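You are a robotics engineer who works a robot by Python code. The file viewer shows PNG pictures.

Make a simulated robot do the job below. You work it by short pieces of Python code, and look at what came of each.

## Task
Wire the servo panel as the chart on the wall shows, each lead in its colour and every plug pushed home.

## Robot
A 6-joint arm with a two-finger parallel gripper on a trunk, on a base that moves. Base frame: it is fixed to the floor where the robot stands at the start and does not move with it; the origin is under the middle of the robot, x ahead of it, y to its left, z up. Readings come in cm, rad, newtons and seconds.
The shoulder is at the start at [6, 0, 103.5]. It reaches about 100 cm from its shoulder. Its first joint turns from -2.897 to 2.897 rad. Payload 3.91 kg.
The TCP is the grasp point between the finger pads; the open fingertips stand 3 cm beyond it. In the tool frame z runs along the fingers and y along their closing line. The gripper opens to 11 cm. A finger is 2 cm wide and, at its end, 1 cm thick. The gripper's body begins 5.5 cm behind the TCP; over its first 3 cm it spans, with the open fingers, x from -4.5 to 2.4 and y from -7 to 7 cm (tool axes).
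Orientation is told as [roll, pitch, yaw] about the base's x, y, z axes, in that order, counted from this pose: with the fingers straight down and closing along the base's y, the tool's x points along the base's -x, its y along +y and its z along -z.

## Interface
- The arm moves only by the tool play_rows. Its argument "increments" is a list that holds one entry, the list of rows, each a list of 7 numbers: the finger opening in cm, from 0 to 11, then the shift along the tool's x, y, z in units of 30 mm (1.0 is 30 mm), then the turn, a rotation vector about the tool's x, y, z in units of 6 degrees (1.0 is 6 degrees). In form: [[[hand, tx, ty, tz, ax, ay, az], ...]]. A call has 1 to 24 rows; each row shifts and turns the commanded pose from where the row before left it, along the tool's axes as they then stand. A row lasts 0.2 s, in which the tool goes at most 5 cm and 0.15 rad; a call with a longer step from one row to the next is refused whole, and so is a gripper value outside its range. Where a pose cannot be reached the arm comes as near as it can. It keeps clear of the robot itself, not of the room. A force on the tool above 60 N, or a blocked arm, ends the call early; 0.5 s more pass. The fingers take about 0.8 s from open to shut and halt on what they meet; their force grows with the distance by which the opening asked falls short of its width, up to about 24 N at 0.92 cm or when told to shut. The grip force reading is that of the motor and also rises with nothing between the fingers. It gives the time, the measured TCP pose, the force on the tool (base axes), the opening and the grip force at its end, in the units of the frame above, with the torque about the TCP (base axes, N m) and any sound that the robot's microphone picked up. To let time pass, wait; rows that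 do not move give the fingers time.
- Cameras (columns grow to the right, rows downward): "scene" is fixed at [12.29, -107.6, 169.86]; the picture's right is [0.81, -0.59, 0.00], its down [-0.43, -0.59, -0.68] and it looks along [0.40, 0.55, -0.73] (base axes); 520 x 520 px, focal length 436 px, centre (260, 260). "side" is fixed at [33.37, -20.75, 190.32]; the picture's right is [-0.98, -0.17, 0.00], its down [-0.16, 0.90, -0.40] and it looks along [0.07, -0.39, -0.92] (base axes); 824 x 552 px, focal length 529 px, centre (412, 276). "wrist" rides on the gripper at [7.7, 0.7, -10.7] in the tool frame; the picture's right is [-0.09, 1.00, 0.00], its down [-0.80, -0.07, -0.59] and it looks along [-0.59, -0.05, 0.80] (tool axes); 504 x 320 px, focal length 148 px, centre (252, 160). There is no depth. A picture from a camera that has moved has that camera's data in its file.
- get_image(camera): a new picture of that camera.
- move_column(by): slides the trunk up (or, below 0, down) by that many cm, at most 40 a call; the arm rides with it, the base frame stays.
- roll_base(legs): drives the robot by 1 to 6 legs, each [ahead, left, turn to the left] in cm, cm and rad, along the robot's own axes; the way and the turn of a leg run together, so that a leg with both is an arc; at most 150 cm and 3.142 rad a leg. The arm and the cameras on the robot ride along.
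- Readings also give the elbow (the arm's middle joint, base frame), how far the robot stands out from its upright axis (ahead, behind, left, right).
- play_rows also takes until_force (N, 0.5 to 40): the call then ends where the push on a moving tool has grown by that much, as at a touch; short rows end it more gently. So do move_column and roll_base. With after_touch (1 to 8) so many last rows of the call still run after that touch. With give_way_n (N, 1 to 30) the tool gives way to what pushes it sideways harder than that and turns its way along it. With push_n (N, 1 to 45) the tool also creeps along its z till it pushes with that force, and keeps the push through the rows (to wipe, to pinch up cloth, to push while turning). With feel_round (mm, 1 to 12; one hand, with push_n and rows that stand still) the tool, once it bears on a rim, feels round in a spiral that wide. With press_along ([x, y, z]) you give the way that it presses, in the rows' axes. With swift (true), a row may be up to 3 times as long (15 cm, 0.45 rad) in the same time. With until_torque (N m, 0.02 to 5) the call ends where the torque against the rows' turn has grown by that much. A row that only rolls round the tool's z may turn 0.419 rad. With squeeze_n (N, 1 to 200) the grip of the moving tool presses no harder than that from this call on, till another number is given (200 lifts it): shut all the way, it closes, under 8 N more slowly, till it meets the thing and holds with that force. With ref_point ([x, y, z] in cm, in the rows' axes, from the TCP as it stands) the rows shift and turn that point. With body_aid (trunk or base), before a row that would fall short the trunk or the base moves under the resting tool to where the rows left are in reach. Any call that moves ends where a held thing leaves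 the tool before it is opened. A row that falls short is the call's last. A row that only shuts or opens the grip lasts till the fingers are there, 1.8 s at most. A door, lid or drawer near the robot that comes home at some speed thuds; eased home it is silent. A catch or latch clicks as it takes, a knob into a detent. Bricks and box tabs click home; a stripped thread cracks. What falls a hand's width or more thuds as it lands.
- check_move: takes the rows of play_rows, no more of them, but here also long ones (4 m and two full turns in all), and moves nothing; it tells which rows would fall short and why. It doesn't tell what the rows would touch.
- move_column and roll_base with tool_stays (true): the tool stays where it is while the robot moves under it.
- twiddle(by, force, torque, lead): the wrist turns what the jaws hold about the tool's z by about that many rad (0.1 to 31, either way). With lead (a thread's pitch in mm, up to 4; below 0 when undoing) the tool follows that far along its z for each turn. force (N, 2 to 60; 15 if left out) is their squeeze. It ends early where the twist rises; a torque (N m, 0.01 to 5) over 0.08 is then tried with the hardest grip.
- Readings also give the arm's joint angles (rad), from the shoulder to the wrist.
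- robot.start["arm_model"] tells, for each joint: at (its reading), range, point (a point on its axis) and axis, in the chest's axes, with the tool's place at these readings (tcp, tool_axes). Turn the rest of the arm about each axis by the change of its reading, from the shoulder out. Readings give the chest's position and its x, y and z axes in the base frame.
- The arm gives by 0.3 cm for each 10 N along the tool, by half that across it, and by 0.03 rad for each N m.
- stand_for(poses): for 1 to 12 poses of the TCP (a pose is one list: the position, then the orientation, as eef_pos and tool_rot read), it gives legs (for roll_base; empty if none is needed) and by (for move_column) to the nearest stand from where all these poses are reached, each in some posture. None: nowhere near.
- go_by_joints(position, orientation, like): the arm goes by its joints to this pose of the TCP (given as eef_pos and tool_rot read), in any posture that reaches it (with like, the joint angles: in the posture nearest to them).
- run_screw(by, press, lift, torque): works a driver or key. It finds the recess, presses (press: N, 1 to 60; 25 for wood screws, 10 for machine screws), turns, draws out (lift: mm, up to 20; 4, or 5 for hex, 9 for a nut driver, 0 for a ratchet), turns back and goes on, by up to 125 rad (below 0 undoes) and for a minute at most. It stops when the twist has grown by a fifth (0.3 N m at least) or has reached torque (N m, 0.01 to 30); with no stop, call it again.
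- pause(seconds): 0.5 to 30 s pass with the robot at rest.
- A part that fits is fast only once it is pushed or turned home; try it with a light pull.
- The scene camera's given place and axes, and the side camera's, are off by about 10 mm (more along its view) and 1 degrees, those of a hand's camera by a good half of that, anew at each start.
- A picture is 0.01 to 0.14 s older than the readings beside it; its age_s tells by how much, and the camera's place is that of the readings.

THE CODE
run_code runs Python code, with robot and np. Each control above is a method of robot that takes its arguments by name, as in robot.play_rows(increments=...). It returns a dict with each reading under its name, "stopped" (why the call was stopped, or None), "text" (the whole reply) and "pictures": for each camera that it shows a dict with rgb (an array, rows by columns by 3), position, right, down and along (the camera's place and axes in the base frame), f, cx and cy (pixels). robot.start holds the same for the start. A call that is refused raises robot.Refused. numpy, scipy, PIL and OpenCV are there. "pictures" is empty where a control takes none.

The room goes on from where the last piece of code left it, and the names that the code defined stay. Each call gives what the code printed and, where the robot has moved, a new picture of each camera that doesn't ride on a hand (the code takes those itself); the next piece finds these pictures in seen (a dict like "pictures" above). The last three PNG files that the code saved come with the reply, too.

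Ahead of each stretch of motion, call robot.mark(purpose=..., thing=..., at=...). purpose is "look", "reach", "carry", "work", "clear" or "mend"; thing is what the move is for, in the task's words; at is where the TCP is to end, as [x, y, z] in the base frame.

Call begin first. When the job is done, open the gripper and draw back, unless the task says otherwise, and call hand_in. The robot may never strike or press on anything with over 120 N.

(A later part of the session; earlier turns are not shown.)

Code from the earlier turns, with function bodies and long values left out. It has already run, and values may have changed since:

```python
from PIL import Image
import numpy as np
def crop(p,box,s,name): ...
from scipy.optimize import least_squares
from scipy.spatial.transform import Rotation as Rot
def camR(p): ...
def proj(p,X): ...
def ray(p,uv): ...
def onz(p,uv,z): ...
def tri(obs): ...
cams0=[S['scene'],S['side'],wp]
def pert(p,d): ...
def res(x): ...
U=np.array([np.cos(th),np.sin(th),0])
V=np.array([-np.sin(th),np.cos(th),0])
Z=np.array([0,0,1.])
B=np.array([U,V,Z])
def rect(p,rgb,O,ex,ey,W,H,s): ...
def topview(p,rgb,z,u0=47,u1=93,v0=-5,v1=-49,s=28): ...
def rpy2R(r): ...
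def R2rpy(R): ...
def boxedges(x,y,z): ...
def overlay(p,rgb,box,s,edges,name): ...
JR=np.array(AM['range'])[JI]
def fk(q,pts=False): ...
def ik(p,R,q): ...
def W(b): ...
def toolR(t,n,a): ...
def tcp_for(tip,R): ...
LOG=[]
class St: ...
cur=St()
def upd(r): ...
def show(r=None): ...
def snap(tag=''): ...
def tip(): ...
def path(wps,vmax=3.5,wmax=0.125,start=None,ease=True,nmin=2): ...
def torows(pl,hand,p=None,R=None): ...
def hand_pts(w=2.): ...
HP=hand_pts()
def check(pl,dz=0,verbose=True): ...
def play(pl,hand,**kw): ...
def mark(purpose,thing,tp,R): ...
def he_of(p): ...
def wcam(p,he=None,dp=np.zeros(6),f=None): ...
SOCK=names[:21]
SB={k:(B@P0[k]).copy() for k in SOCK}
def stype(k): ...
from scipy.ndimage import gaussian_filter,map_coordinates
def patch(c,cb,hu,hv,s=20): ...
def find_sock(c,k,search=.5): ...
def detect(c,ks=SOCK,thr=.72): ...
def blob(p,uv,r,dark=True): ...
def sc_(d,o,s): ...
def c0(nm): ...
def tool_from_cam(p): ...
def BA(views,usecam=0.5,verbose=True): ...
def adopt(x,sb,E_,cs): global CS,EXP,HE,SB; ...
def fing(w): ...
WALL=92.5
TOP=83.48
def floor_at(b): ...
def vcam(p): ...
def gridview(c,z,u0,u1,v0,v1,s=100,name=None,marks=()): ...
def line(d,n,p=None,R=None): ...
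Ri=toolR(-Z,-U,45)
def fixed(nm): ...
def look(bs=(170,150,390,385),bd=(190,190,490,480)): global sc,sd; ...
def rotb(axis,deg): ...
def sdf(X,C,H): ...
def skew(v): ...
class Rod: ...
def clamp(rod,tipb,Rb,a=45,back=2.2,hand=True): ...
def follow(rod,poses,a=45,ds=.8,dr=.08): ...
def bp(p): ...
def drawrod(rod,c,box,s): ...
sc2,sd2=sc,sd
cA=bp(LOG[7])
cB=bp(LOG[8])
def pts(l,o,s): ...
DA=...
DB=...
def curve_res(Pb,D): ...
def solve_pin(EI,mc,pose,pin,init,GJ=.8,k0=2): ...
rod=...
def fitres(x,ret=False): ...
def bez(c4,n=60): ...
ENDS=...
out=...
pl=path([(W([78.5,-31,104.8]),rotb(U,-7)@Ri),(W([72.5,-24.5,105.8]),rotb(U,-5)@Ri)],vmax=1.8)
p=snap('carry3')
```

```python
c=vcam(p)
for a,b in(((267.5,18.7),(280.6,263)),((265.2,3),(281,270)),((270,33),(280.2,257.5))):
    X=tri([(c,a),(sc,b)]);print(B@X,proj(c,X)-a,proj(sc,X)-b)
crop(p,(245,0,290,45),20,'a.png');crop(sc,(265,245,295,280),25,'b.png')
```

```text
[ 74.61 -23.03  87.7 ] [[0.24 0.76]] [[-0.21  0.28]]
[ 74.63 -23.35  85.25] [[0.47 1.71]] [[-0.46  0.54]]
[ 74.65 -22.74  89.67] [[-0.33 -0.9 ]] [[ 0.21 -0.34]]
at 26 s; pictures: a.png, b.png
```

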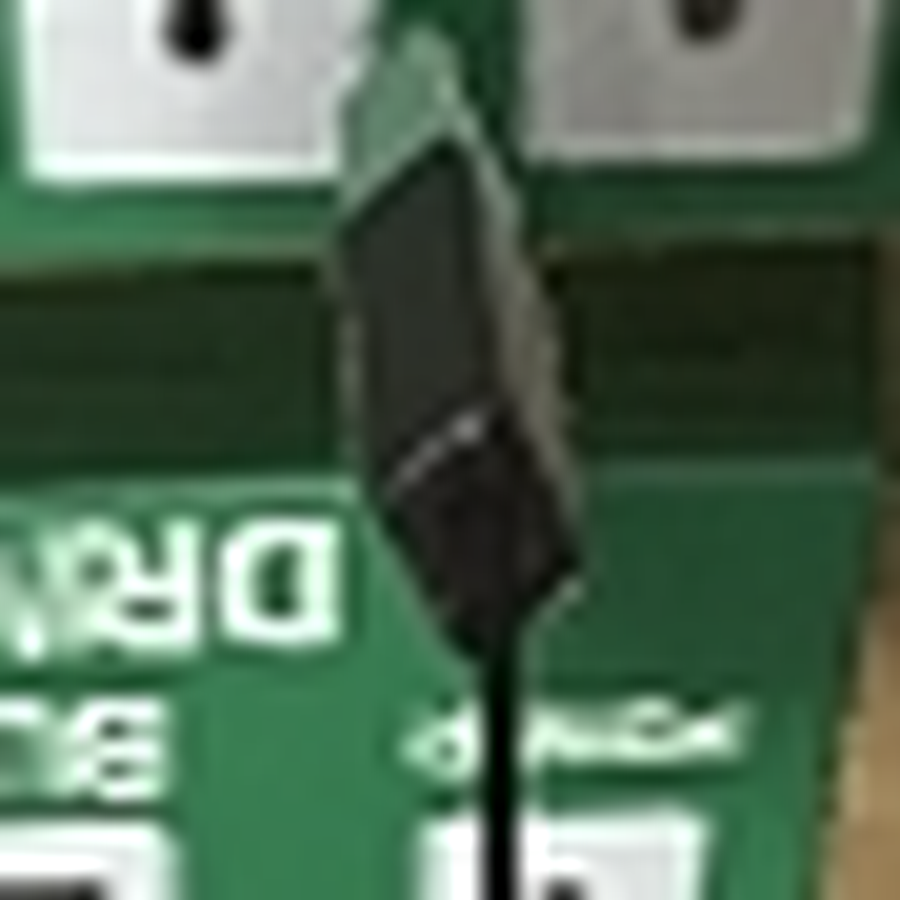

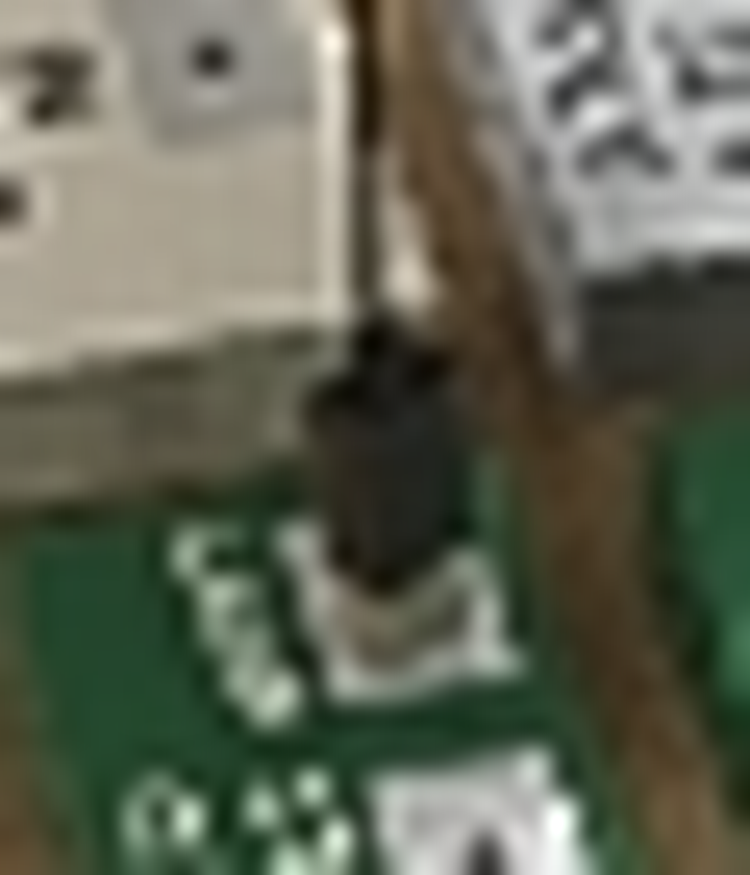

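```python
s=SB['s2_out']
mark('carry','first black lead to SERVO 2 OUT',W(s+[0,0,3.5]),Ri)
pl=path([(W([71.2,-24.9,104.0]),rotb(U,-4)@Ri),(W([72.2,-27.6,103.4]),rotb(U,-3)@Ri),(W([73.8,-31.2,101.4]),Ri),(W([75.5,-33.6,97.8]),Ri),(W([81,-33.6,92.5]),Ri),(W([88,s[1],88.8]),Ri),(W(s+[0,0,3.5]),Ri)],vmax=1.9);check(pl)
r=play(pl,0);show()
p=snap('pre-ins1');look((240,220,380,365),(200,200,400,410));crop(p,(180,60,380,220),6,'c.png')
```

```text
{'n': 19.0, 'wall': 5.3, 'floor': 6.5, 'lim': 1.09, 'j6': (0.48, 0.79), 'dq': 0.09, 'err': 0.01} qend [ 0.52  0.61  1.27  0.17  0.48 -0.22]
t 31.4 tip [ 89.74 -33.49  86.72] F [-0.25  0.33  0.  ] T [0. 0. 0.] w 1.39 23.9 q [ 0.52  0.61  1.29  0.15  0.47 -0.21] ch 82.6 stop None
at 32 s; pictures: scene, side, a.png, b.png, c.png
```

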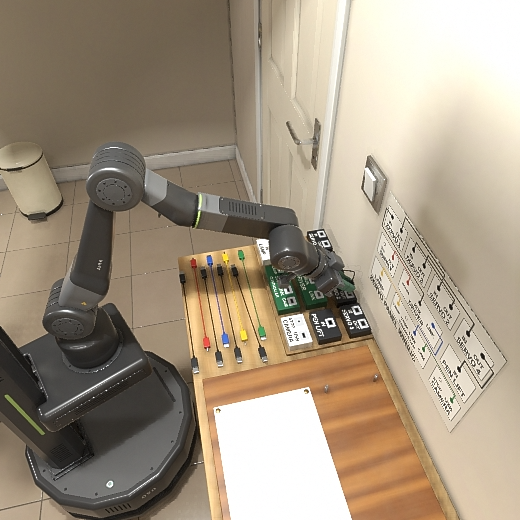

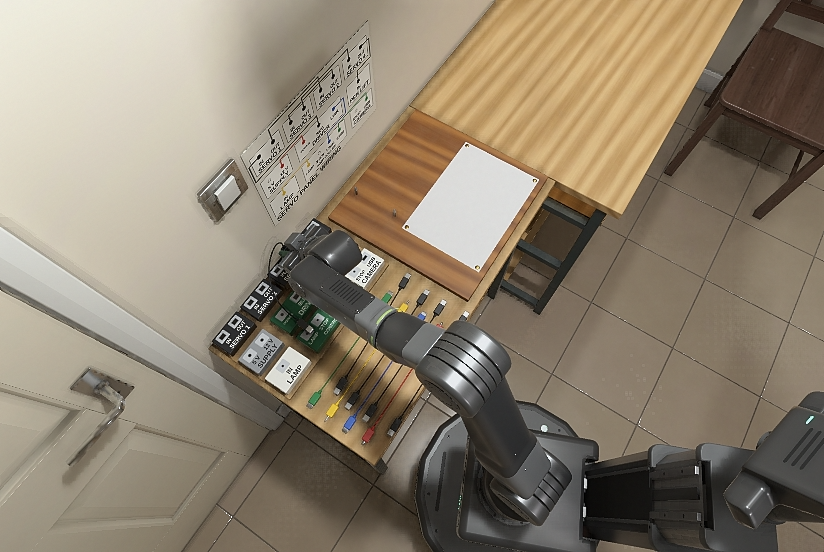

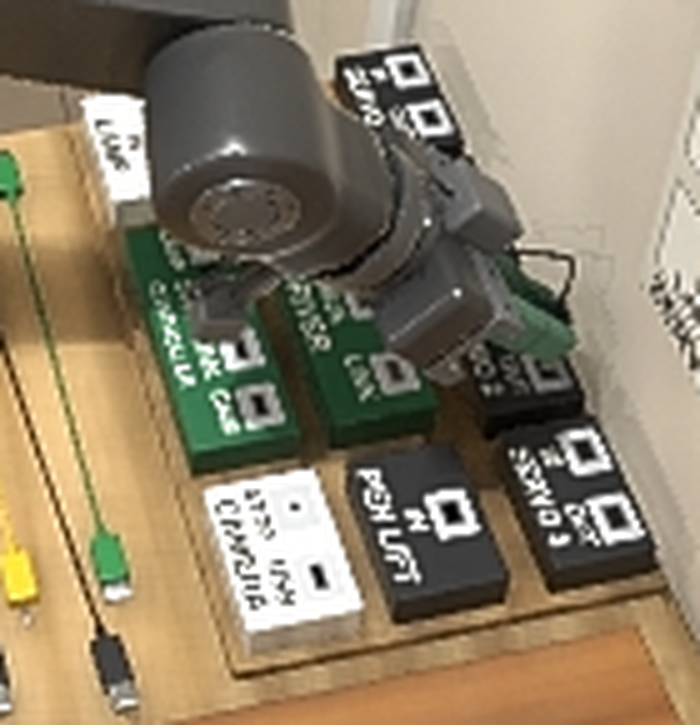

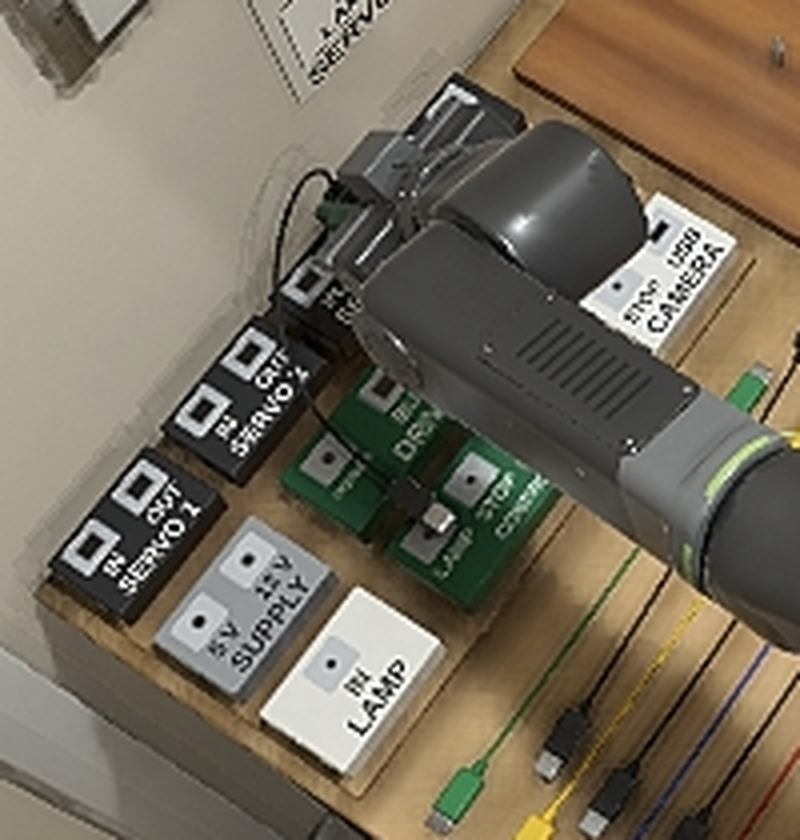

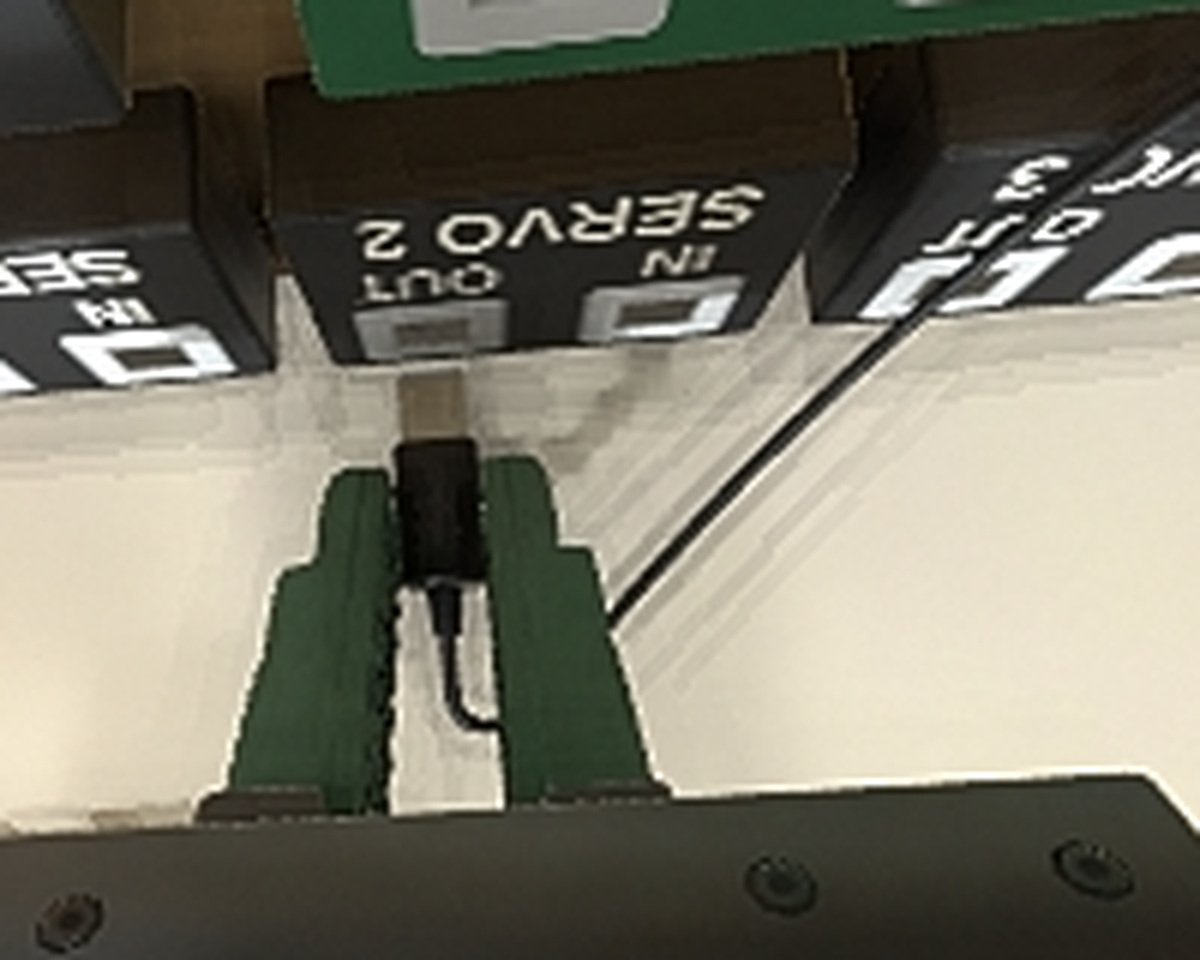

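```python
def pnp(p,ks=None,thr=.72,verbose=True,sp=.07):
    c=vcam(p);d=detect(c,ks or SOCK,thr);q=dict(p);q['tcp']=c['tcp'];q['R']=c['R']
    ks=list(d)
    if not ks: return c
    X=np.array([SB[k] for k in ks])@B;uv=np.array([d[k][0] for k in ks])
    o=least_squares(lambda x:np.r_[((proj(wcam(q,dp=x),X)-uv)/.25).ravel(),x[:3]/sp,x[3:]/.0015],np.zeros(6),loss='soft_l1',x_scale=[1,1,1,.03,.03,.03])
    c=wcam(q,dp=o.x);c['tcp']=q['tcp']+o.x[:3];c['R']=Rot.from_rotvec(o.x[3:]).as_matrix()@q['R']
    if verbose: print('pnp',{k:round(float(np.linalg.norm(o.fun[2*i:2*i+2])*.25),2) for i,k in enumerate(ks)},'corr',B@o.x[:3],'tip',B@(c['tcp']+3*c['R'][:,2]))
    return c
c3,c4,c5,c6=[pnp(LOG[i]) for i in(3,4,5,6)]
def sweep(ca,cb,u0,u1,v0,v1,zs):
    r=[]
    for z in zs:
        a=topview(ca,ca['rgb'],z,u0,u1,v0,v1,20).astype(float);b=topview(cb,cb['rgb'],z,u0,u1,v0,v1,20).astype(float)
        a=gaussian_filter(a,(1,1,0));b=gaussian_filter(b,(1,1,0));a-=a.mean((0,1));b-=b.mean((0,1));r.append((a*b).sum()/np.sqrt((a*a).sum()*(b*b).sum()))
    return zs[int(np.argmax(r))].round(2),round(max(r),3)
zs=np.arange(79.5,82,.04)
print('table',sweep(c3,c5,50.5,54,-39.9,-45,zs),sweep(c3,c5,56.2,58.6,-40.5,-45,zs),sweep(c3,c5,60.8,63.5,-40.5,-45,zs))
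print('tops (outer edge)',sweep(c3,c5,53.7,55.2,-41,-44,zs),sweep(c3,c5,58.2,59.7,-41,-44,zs),sweep(c3,c5,48,49.4,-41.2,-44,zs))
Image.fromarray(np.hstack([topview(cc,cc['rgb'],81.15,47,64,-39,-46,60) for cc in(c3,c4,c5)])).save('a.png')
c=pnp(p,['s2_out','s2_in','s4_in','s4_out','s3_in','drv_link'],thr=.6)
gridview(c,TOP,85,93,-26,-41,80,'b.png',[SB[k] for k in('s2_out','s2_in','s4_in')])
print('free',B@onz(sd,(302,323.7),84),B@onz(sd,(310,330),84))
```

```text
pnp {'s2_in': 0.02, 's2_out': 0.03, 's4_in': 0.02, 's4_out': 0.05, 'pen_in': 0.02, 'cam_stop': 0.1, 'cam_usb': 0.07} corr [-0.14 -0.05  0.  ] tip [ 67.97 -39.9   86.13]
pnp {'s2_in': 0.04, 's2_out': 0.03, 's4_in': 0.05, 's4_out': 0.06, 'pen_in': 0.03, 'cam_stop': 0.03, 'cam_usb': 0.05} corr [ 0.01 -0.    0.  ] tip [ 68.41 -42.03  82.44]
pnp {'s4_out': 0.04, 'pen_in': 0.07, 'cam_stop': 0.04, 'cam_usb': 0.09} corr [ 0.04  0.03 -0.01] tip [ 68.28 -42.3   80.76]
pnp {'s4_out': 0.05, 'pen_in': 0.05, 'cam_stop': 0.05, 'cam_usb': 0.08} corr [ 0.03  0.02 -0.02] tip [ 68.27 -42.24  80.73]
table (np.float64(80.78), np.float64(0.938)) (np.float64(81.06), np.float64(0.89)) (np.float64(80.66), np.float64(0.934))
tops (outer edge) (np.float64(81.58), np.float64(0.973)) (np.float64(81.58), np.float64(0.972)) (np.float64(81.54), np.float64(0.933))
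pnp {'s2_in': 0.48, 's4_in': 0.27, 's4_out': 0.1, 's3_in': 0.31, 'drv_link': 0.24} corr [0.   0.08 0.08] tip [ 89.8  -33.49  86.85]
free [ 77.41 -22.42  84.  ] [ 75.12 -22.23  84.  ]
at 32 s; pictures: a.png, b.png
```

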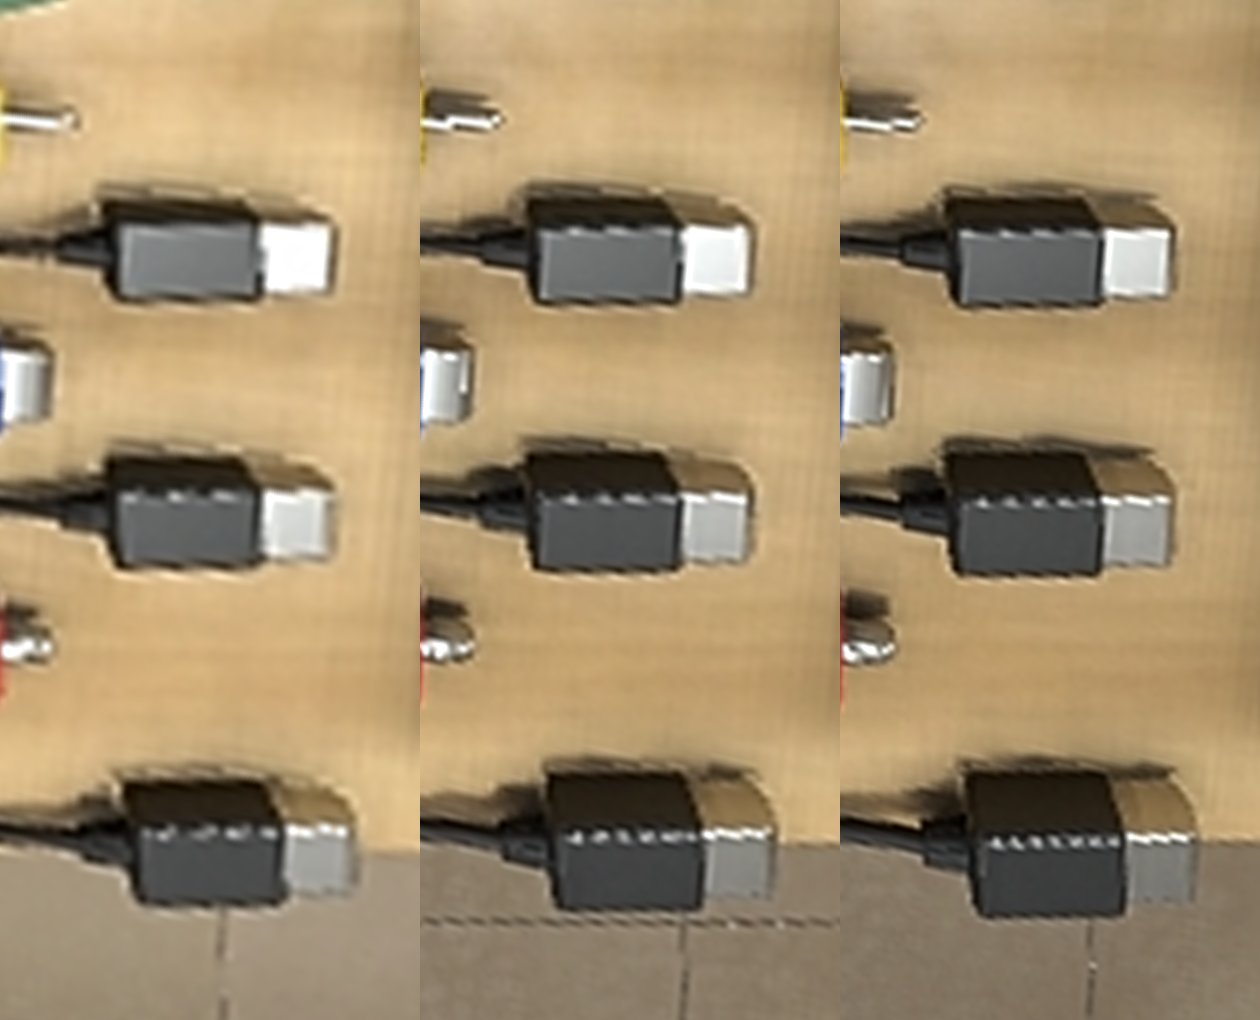

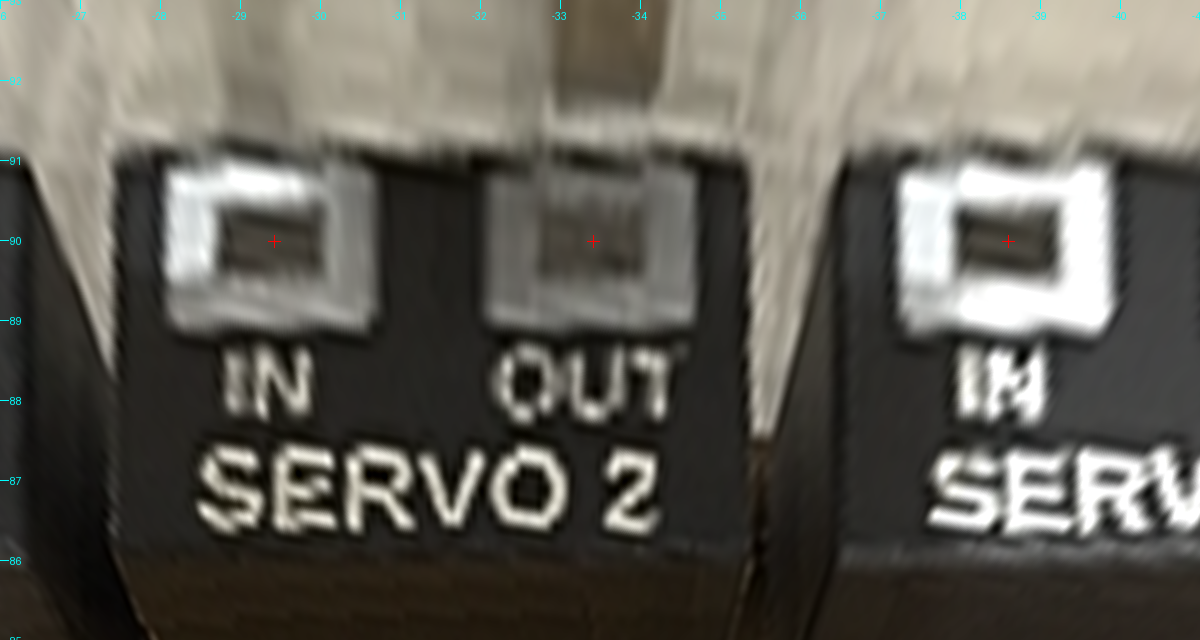

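```python
mark('work','first black lead, plug into SERVO 2 OUT',W(s+[0,0,1.1]),Ri)
pl=line(W([.1,.14,-.6]),2,R=Ri);pl+=line(-Z*1.6,10,pl[-1][0],Ri)
r=play(pl,0,until_force=5);show();print(r['text'])
p=snap('ins1');crop(p,(200,85,300,185),10,'c.png')
c=pnp(p,['s2_out','s2_in','s4_in','s4_out','s3_in','drv_link'],thr=.6)
```

```text
t 34.8 tip [ 89.91 -33.45  85.23] F [0.17 0.62 1.2 ] T [-0.01 -0.04  0.01] w 1.39 23.6 q [ 0.52  0.63  1.3   0.18  0.44 -0.24] ch 82.5 stop stopped in row 12: the force on the tool changed by as much as was asked; the commanded pose now lies on the row's line, as far along as the tool got
clock: 34.8
eef_pos: [67.57, -65.27, 87.35]
tool_rot: [0.001, -0.787, -0.403]
ft_force: [0.4, 0.5, 1.2]
ft_torque: [-0.02, -0.03, 0.01]
gripper_width: 1.39
gripper_force: 23.6
joint angles: [0.517, 0.627, 0.0, 1.299, 0.183, 0.438, -0.243]
elbow: [29.97, -38.24, 120.22]
joints allow a turn about the tool's z of: [3.142, -2.793]
trunk travel left (down, up): [-24.0, 30.0]
robot x, y, heading: [4.98, -27.81, 0.005]
stands out: [65.4, 28.0, 28.0, 41.7]
chest position: [5.32, -28.07, 82.54]
chest axes: [[1.0, 0.0033, -0.001], [-0.0033, 1.0, 0.001], [0.001, -0.001, 1.0]]
stopped in row 12: the force on the tool changed by as much as was asked; the commanded pose now lies on the row's line, as far along as the tool got
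pnp {'s2_in': 1.5, 's4_in': 0.28, 's4_out': 0.13, 's3_in': 0.42, 'drv_link': 0.22} corr [-0.03  0.08  0.04] tip [ 89.91 -33.39  85.27]
at 35 s; pictures: scene, side, c.png
```

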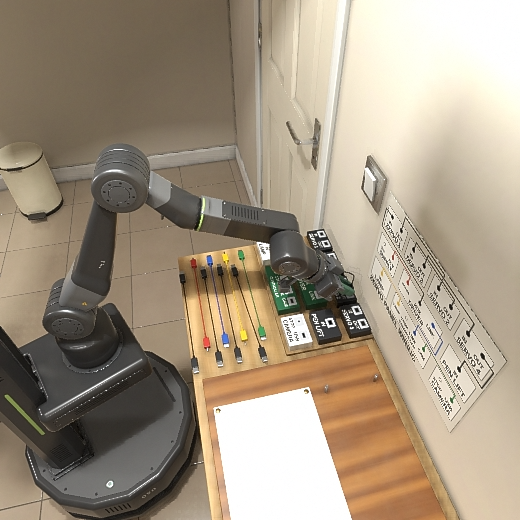

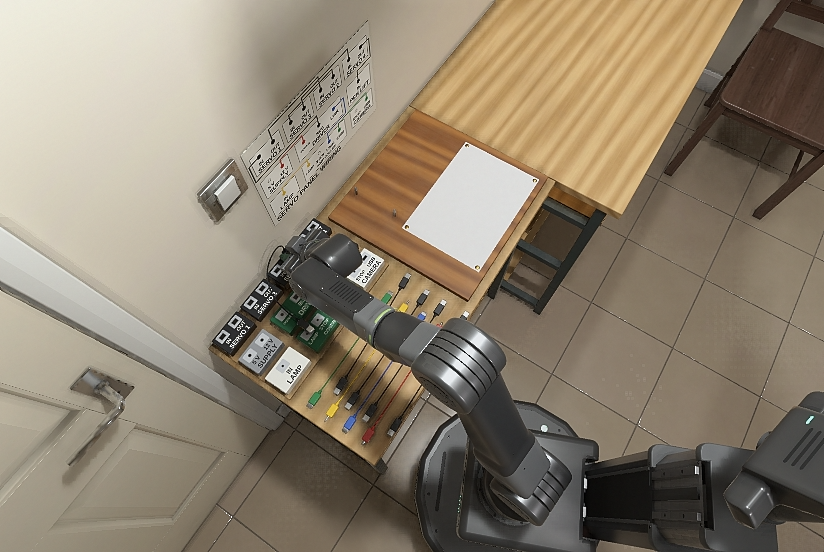

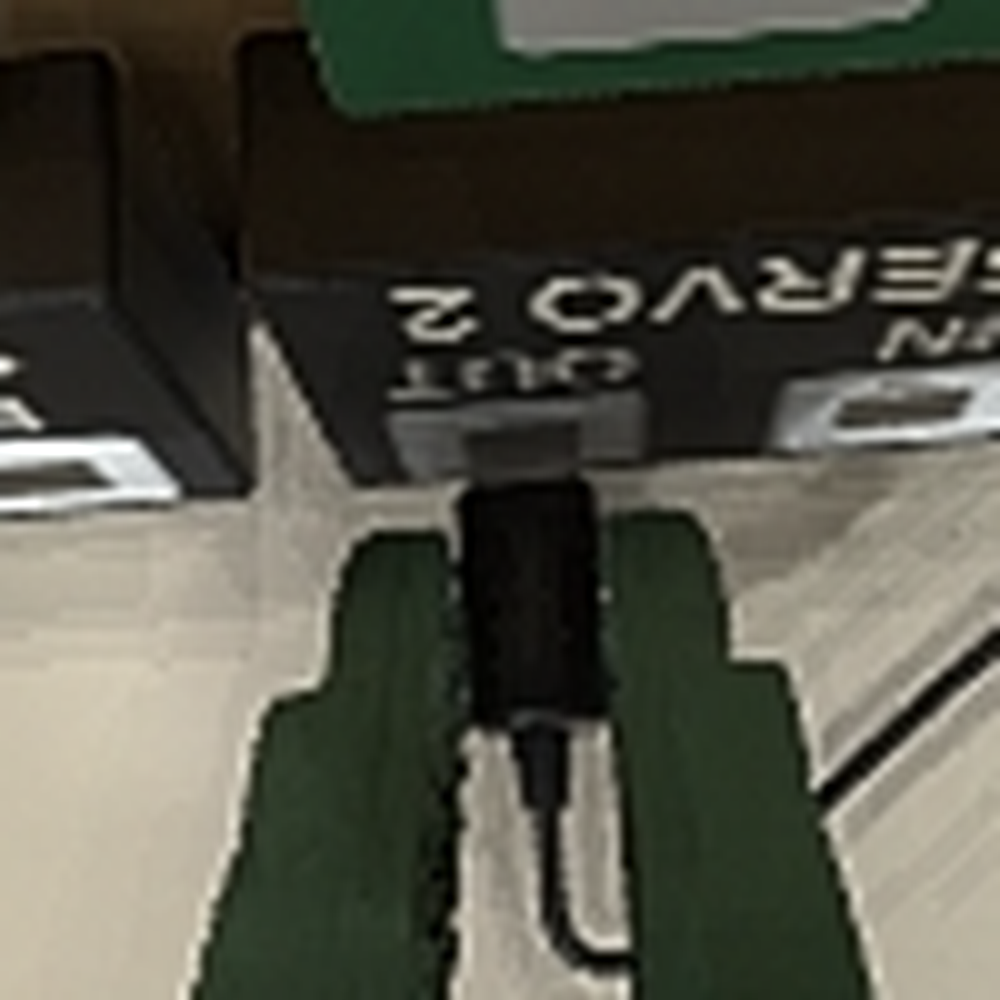

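```python
pl=line(W([.08,0,-1.3]),9)
r=play(pl,0,until_force=16);show();print(r['text'])
p=snap('ins1b');crop(p,(200,85,300,185),10,'c.png')
c=pnp(p,['s4_in','s4_out','s3_in','drv_link'],thr=.6)
```

```text
t 37.0 tip [ 89.87 -33.4   84.6 ] F [-2.84 -0.23 14.1 ] T [-0.02 -0.2   0.01] w 1.39 23.8 q [ 0.52  0.64  1.31  0.19  0.41 -0.25] ch 82.4 stop None
clock: 37.0
eef_pos: [67.54, -65.19, 86.7]
tool_rot: [-0.004, -0.796, -0.402]
ft_force: [-2.7, 0.9, 14.1]
ft_torque: [-0.1, -0.18, 0.01]
gripper_width: 1.39
gripper_force: 23.8
joint angles: [0.515, 0.635, 0.0, 1.311, 0.188, 0.408, -0.251]
elbow: [30.32, -38.28, 119.92]
joints allow a turn about the tool's z of: [3.142, -2.793]
trunk travel left (down, up): [-24.0, 30.0]
robot x, y, heading: [4.97, -27.81, 0.005]
stands out: [65.4, 28.0, 28.0, 41.7]
chest position: [5.27, -27.97, 82.38]
chest axes: [[1.0, 0.0032, 0.0002], [-0.0032, 1.0, 0.0004], [-0.0002, -0.0004, 1.0]]
heard: snap
pnp {'s4_in': 0.17, 's4_out': 0.11, 's3_in': 0.21, 'drv_link': 0.46} corr [-0.05  0.12  0.02] tip [ 89.88 -33.37  84.67]
at 37 s; pictures: scene, side, c.png
```

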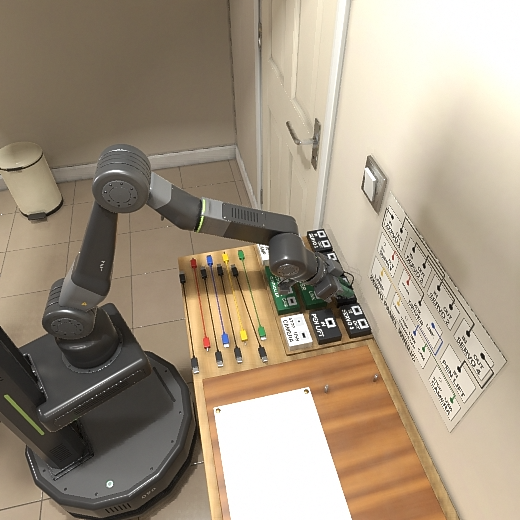

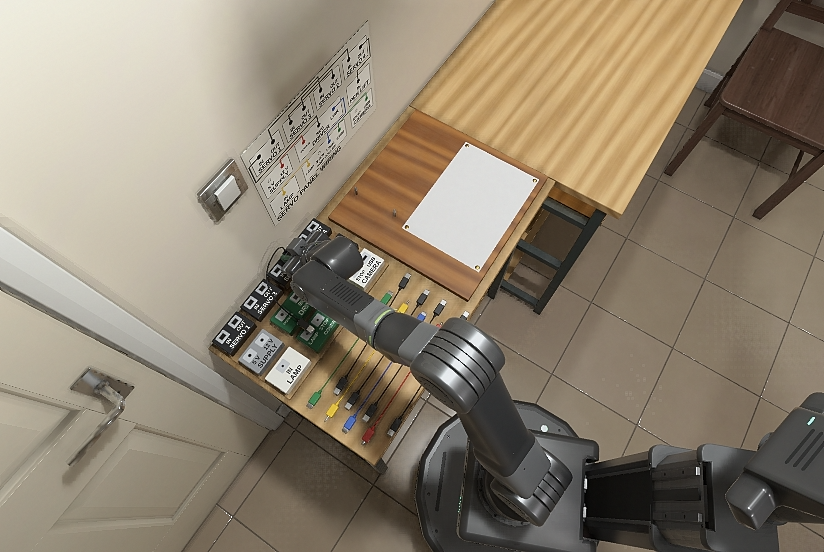

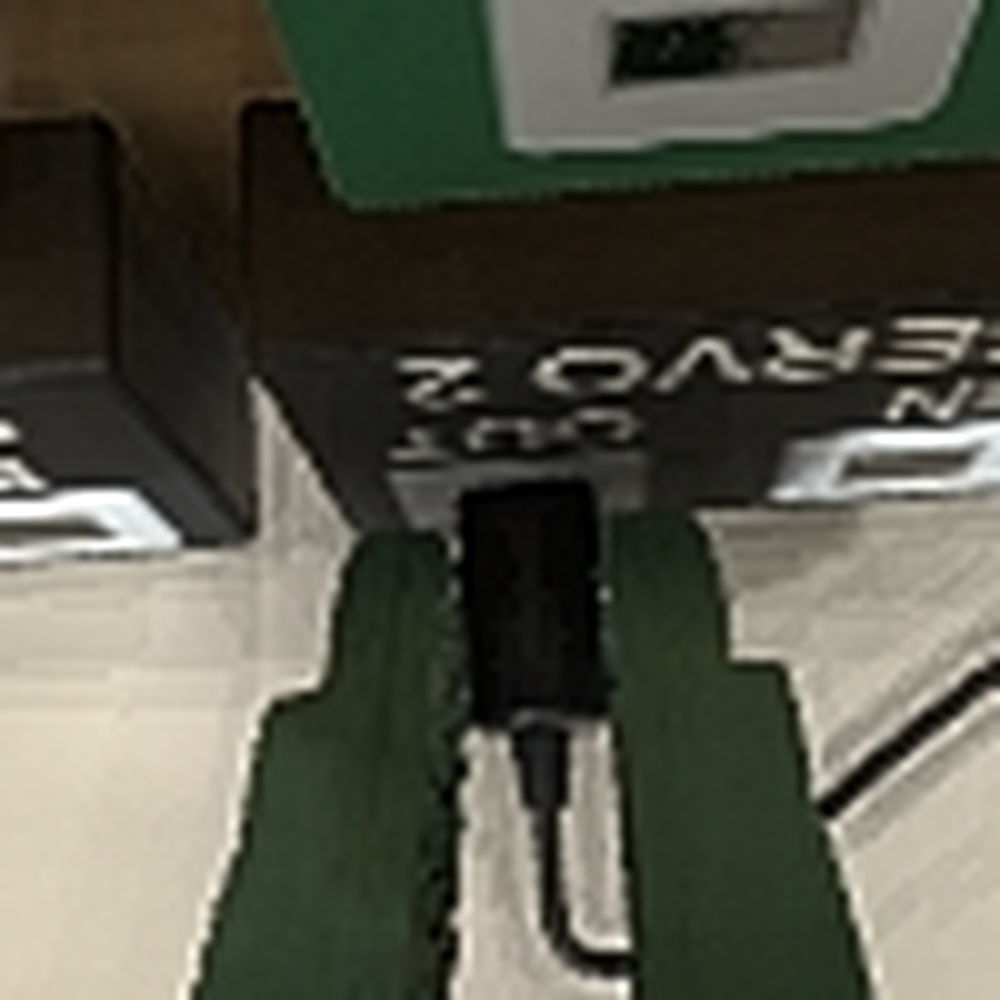

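```python
sw=[((170+1000/5,150+28/5),(190+160/4,190-125/4)),]
crop(cams0[0],(350,145,400,220),12,'a.png');crop(cams0[1],(190,150,255,230),12,'b.png')
def onu(c,uv,u):
    d=B@ray(c,uv);o=B@c['position'];return o+d*(u-o[0])/d[0]
for uv in((370,155.5),(386.5,180),(377.5,213),(361,188)): print('plate',onu(CS['scene'],uv,92.3))
print('rocker',B@tri([(CS['scene'],(370.5,184)),(CS['side'],(228,193))]))
def check(pl,dz=0,verbose=True,q=None):
    q=cur.q.copy() if q is None else np.array(q);qs=q.copy();ch=cur.ch+Z*dz;Q=[];wl=[];fl=[];es=[];sws=[]
    for a,Ra in pl:
        q,e=ik(cur.chR.T@(a-ch),cur.chR.T@Ra,q);Q.append(q.copy());es.append(e)
        _,_,P,A=fk(q,True);P=P@cur.chR.T+ch;A=A@cur.chR.T
        hb=(a+HP@Ra.T)@B.T
        wpts=np.array([P[4]+A[4]*s for s in np.linspace(-4.5,10.2,7)])@B.T;ab=B@A[4]
        wl.append(min((WALL-hb[:,0]).min(),(WALL-wpts[:,0]-4.2*np.sqrt(1-ab[0]**2)).min()))
        ang=np.linspace(0,6.28,16);e1=np.cross(ab,Z);e1/=np.linalg.norm(e1);e2=np.cross(ab,e1)
        cyl=(wpts[:,None]+4.2*(np.cos(ang)[:,None]*e1+np.sin(ang)[:,None]*e2)[None]).reshape(-1,3)
        sws.append(sdf(np.r_[cyl,hb],SWC[None],SWH[None])[0].min())
        fa=np.linspace(P[2],P[4]+A[4]*6.5,5)@B.T
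        fl.append(min((hb[:,2]-floor_at(hb)).min(),(cyl[:,2]-floor_at(cyl)).min(),(fa[:,2]-6-floor_at(fa)).min()))
    Q=np.array(Q);dq=np.abs(np.diff(np.r_[[qs],Q],axis=0))[(1 if dz else 0):]
    info=dict(n=len(pl),wall=round(min(wl),1),switch=round(min(sws),1),floor=round(min(fl),1),lim=round(min((Q-JR[:,0]).min(),(JR[:,1]-Q).min()),2),j6=(round(Q[:,4].min(),2),round(Q[:,4].max(),2)),dq=round(dq.max(),2) if len(dq) else 0,err=round(max(es),2))
    if verbose: print({k:(tuple(map(float,v)) if isinstance(v,tuple) else float(v)) for k,v in info.items()},'qend',Q[-1])
    info['q']=Q[-1];return info
```

```text
plate [ 92.3  -25.43 118.66]
plate [ 92.3  -33.73 118.49]
plate [ 92.3  -33.41 109.82]
plate [ 92.3  -24.35 109.5 ]
rocker [ 91.46 -29.34 114.34]
at 37 s; pictures: a.png, b.png
```

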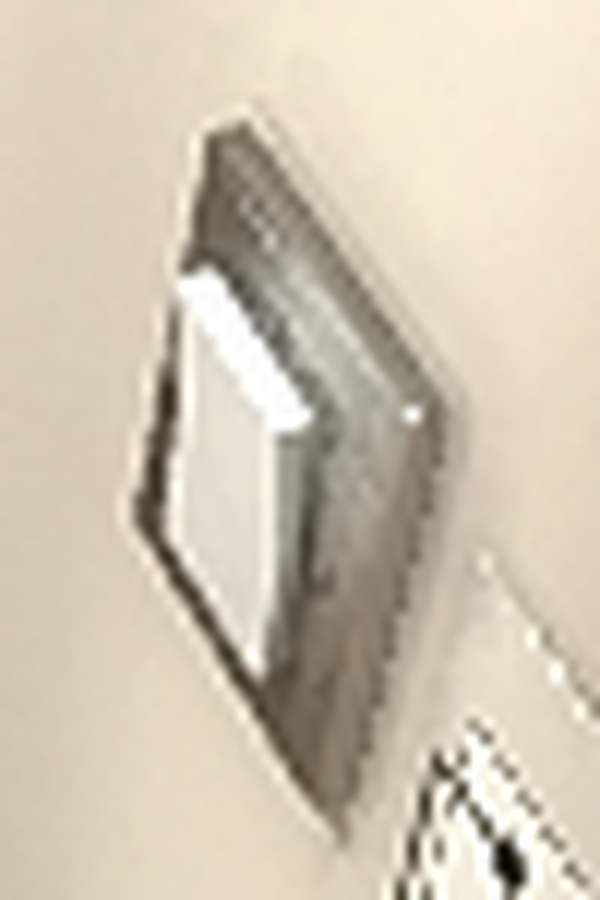

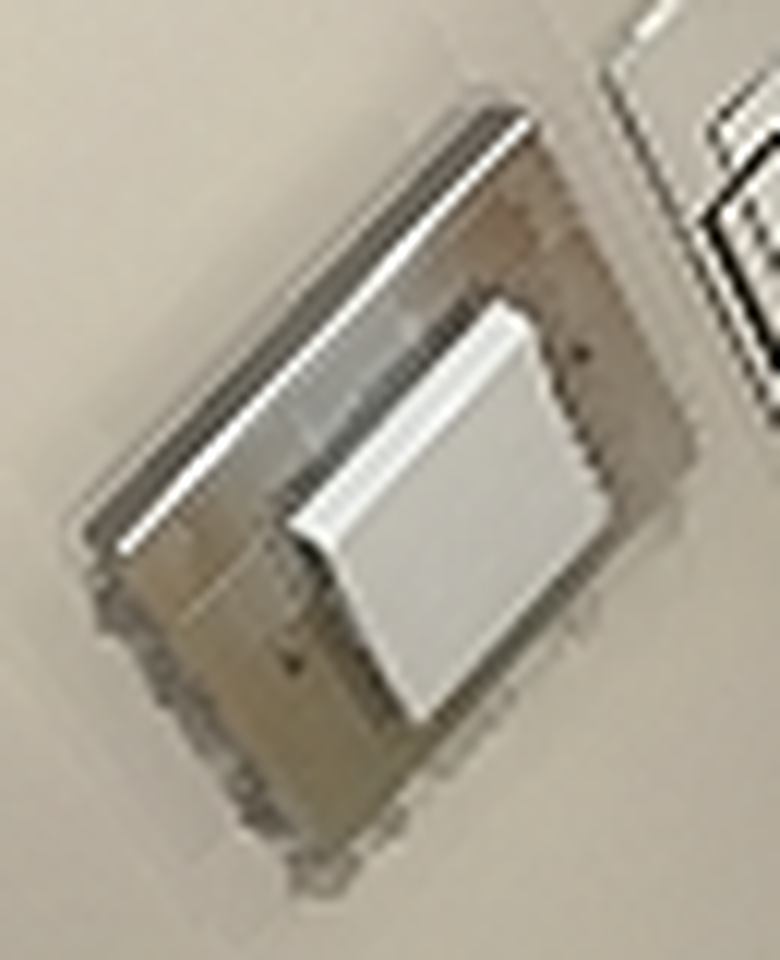

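```python
SWC=np.array([91.7,-29.2,114.1]);SWH=np.array([1.0,4.8,4.7])
def graspR(phi,a,rho=0):
    ph=np.radians(phi);t=-U*np.cos(ph)+V*np.sin(ph);w=np.cross(Z,t)
    n=Z*np.cos(np.radians(rho))+w*np.sin(np.radians(rho))
    return toolR(t,n,a),t,n
for phi in (0,20,30,45,60,-20,-30,-45,-60):
  for a,rho in ((35,0),(35,10*np.sign(phi)),(40,10*np.sign(phi))):
    R,t,n=graspR(phi,a,rho);tp=W([77.4,-22.4,TOP+.6])+t*.2
    i=check([(tp-3*R[:,2],R)],dz=8,verbose=False,q=[.4,.9,1,0,1.6,0]);print(phi,a,rho,'wall',i['wall'],'sw',i['switch'],'floor',i['floor'],'lim',i['lim'],i['q'])
```

```text
0 35 0 wall -2.7 sw 2.0 floor 5.0 lim 0.03 [0.33 1.06 0.72 0.05 1.97 0.08]
0 35 0 wall -2.7 sw 2.0 floor 5.0 lim 0.03 [0.33 1.06 0.72 0.05 1.97 0.08]
0 40 0 wall -4.3 sw 3.3 floor 4.2 lim -0.08 [0.33 1.11 0.64 0.06 2.08 0.09]
20 35 0 wall -1.9 sw 1.6 floor 5.0 lim 0.06 [0.4  1.04 0.73 0.22 1.95 0.38]
20 35 10 wall -1.5 sw 0.2 floor 4.3 lim 0.1 [0.45 1.02 0.76 0.33 1.91 0.28]
20 40 10 wall -3.1 sw 1.0 floor 3.6 lim -0.01 [0.45 1.07 0.68 0.36 2.01 0.29]
30 35 0 wall -1.4 sw 0.7 floor 5.0 lim 0.1 [0.43 1.02 0.76 0.3  1.91 0.52]
30 35 10 wall -0.4 sw 0.1 floor 4.3 lim 0.17 [0.48 0.99 0.81 0.4  1.84 0.41]
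30 40 10 wall -2.0 sw -0.3 floor 3.6 lim 0.07 [0.49 1.04 0.74 0.44 1.94 0.42]
45 35 0 wall 0.0 sw 0.3 floor 5.0 lim 0.2 [0.48 0.97 0.83 0.4  1.81 0.72]
45 35 10 wall 1.7 sw 0.6 floor 4.3 lim 0.3 [0.52 0.93 0.9  0.49 1.71 0.59]
45 40 10 wall 0.3 sw 0.3 floor 3.6 lim 0.2 [0.53 0.98 0.84 0.54 1.8  0.59]
60 35 0 wall 2.2 sw 0.9 floor 5.0 lim 0.32 [0.52 0.92 0.92 0.48 1.68 0.9 ]
60 35 10 wall 4.5 sw 2.9 floor 4.3 lim 0.45 [0.55 0.87 1.01 0.57 1.56 0.75]
60 40 10 wall 3.3 sw 2.3 floor 3.6 lim 0.37 [0.57 0.91 0.96 0.62 1.64 0.74]
-20 35 0 wall -2.3 sw 3.0 floor 5.0 lim 0.09 [ 0.26  1.04  0.78 -0.12  1.92 -0.21]
-20 35 -10 wall -1.4 sw 6.6 floor 4.3 lim 0.15 [ 0.22  1.03  0.85 -0.24  1.85 -0.1 ]
-20 40 -10 wall -3.0 sw 7.0 floor 3.6 lim 0.05 [ 0.22  1.08  0.78 -0.25  1.96 -0.11]
-30 35 0 wall -1.5 sw 5.3 floor 5.0 lim 0.15 [ 0.23  1.02  0.84 -0.21  1.86 -0.35]
-30 35 -10 wall -0.1 sw 9.0 floor 4.3 lim 0.23 [ 0.19  1.    0.92 -0.32  1.77 -0.22]
-30 40 -10 wall -1.6 sw 9.4 floor 3.6 lim 0.14 [ 0.18  1.05  0.86 -0.34  1.87 -0.23]
-45 35 0 wall 0.3 sw 9.0 floor 5.0 lim 0.26 [ 0.19  0.98  0.94 -0.32  1.75 -0.54]
-45 35 -10 wall 2.4 sw 12.5 floor 4.3 lim 0.38 [ 0.15  0.94  1.05 -0.42  1.63 -0.39]
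-45 40 -10 wall 1.1 sw 12.8 floor 3.6 lim 0.29 [ 0.14  0.99  1.   -0.45  1.72 -0.39]
-60 35 0 wall 2.8 sw 12.4 floor 5.0 lim 0.4 [ 0.15  0.93  1.06 -0.42  1.61 -0.71]
-60 35 -10 wall 5.5 sw 13.9 floor 4.3 lim 0.54 [ 0.12  0.88  1.18 -0.52  1.47 -0.54]
-60 40 -10 wall 4.5 sw 14.5 floor 3.6 lim 0.46 [ 0.1   0.92  1.15 -0.56  1.55 -0.53]
at 37 s; pictures: none, as the robot has not moved
```

```python
def release(up=.6,w=2.5):
    pl=line(Z*up,1)+[(cur.p+Z*up,cur.R)]*2
    return pl,[0,w,w]
R1,t1_,n1=graspR(3,12)
pl,hs=release()
s0=(pl[-1][0]+3*cur.R[:,2],cur.R)
pl2=path([(s0[0]-3.5*cur.R[:,2]+Z*1.0,cur.R),(W([79,-25.5,92]),toolR(-U,Z,-15)),(W([77,-22.4,89]),R1)],start=s0,vmax=2.6)
check(pl+pl2)
mark('clear','first black lead, seated plug',s0[0]-3.5*cur.R[:,2]+Z,cur.R)
r=play(pl+pl2[:3],hs+[2.5]*3);show()
mark('reach','first black lead, free plug',W([77,-22.4,89]),R1)
r=play(pl2[3:],2.5);show()
p=snap('pre2');look((240,200,380,365),(200,200,400,410));crop(p,(150,30,380,220),5,'c.png')
```

```text
{'n': 15.0, 'wall': 5.5, 'switch': 4.3, 'floor': 4.6, 'lim': 0.26, 'j6': (0.42, 1.75), 'dq': 0.16, 'err': 0.01} qend [0.32 0.72 0.88 0.03 1.75 0.14]
t 38.9 tip [ 86.55 -33.18  88.56] F [ 0.25 -0.33  0.  ] T [-0.01  0.01 -0.01] w 2.48 0.1 q [ 0.52  0.54  1.32  0.13  0.58 -0.18] ch 82.5 stop None
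t 41.0 tip [ 76.93 -22.26  89.23] F [-0.17  0.14 -0.7 ] T [-0.02  0.03  0.01] w 2.48 0.0 q [0.32 0.7  0.9  0.03 1.74 0.14] ch 82.4 stop None
at 41 s; pictures: scene, side, a.png, b.png, c.png
```

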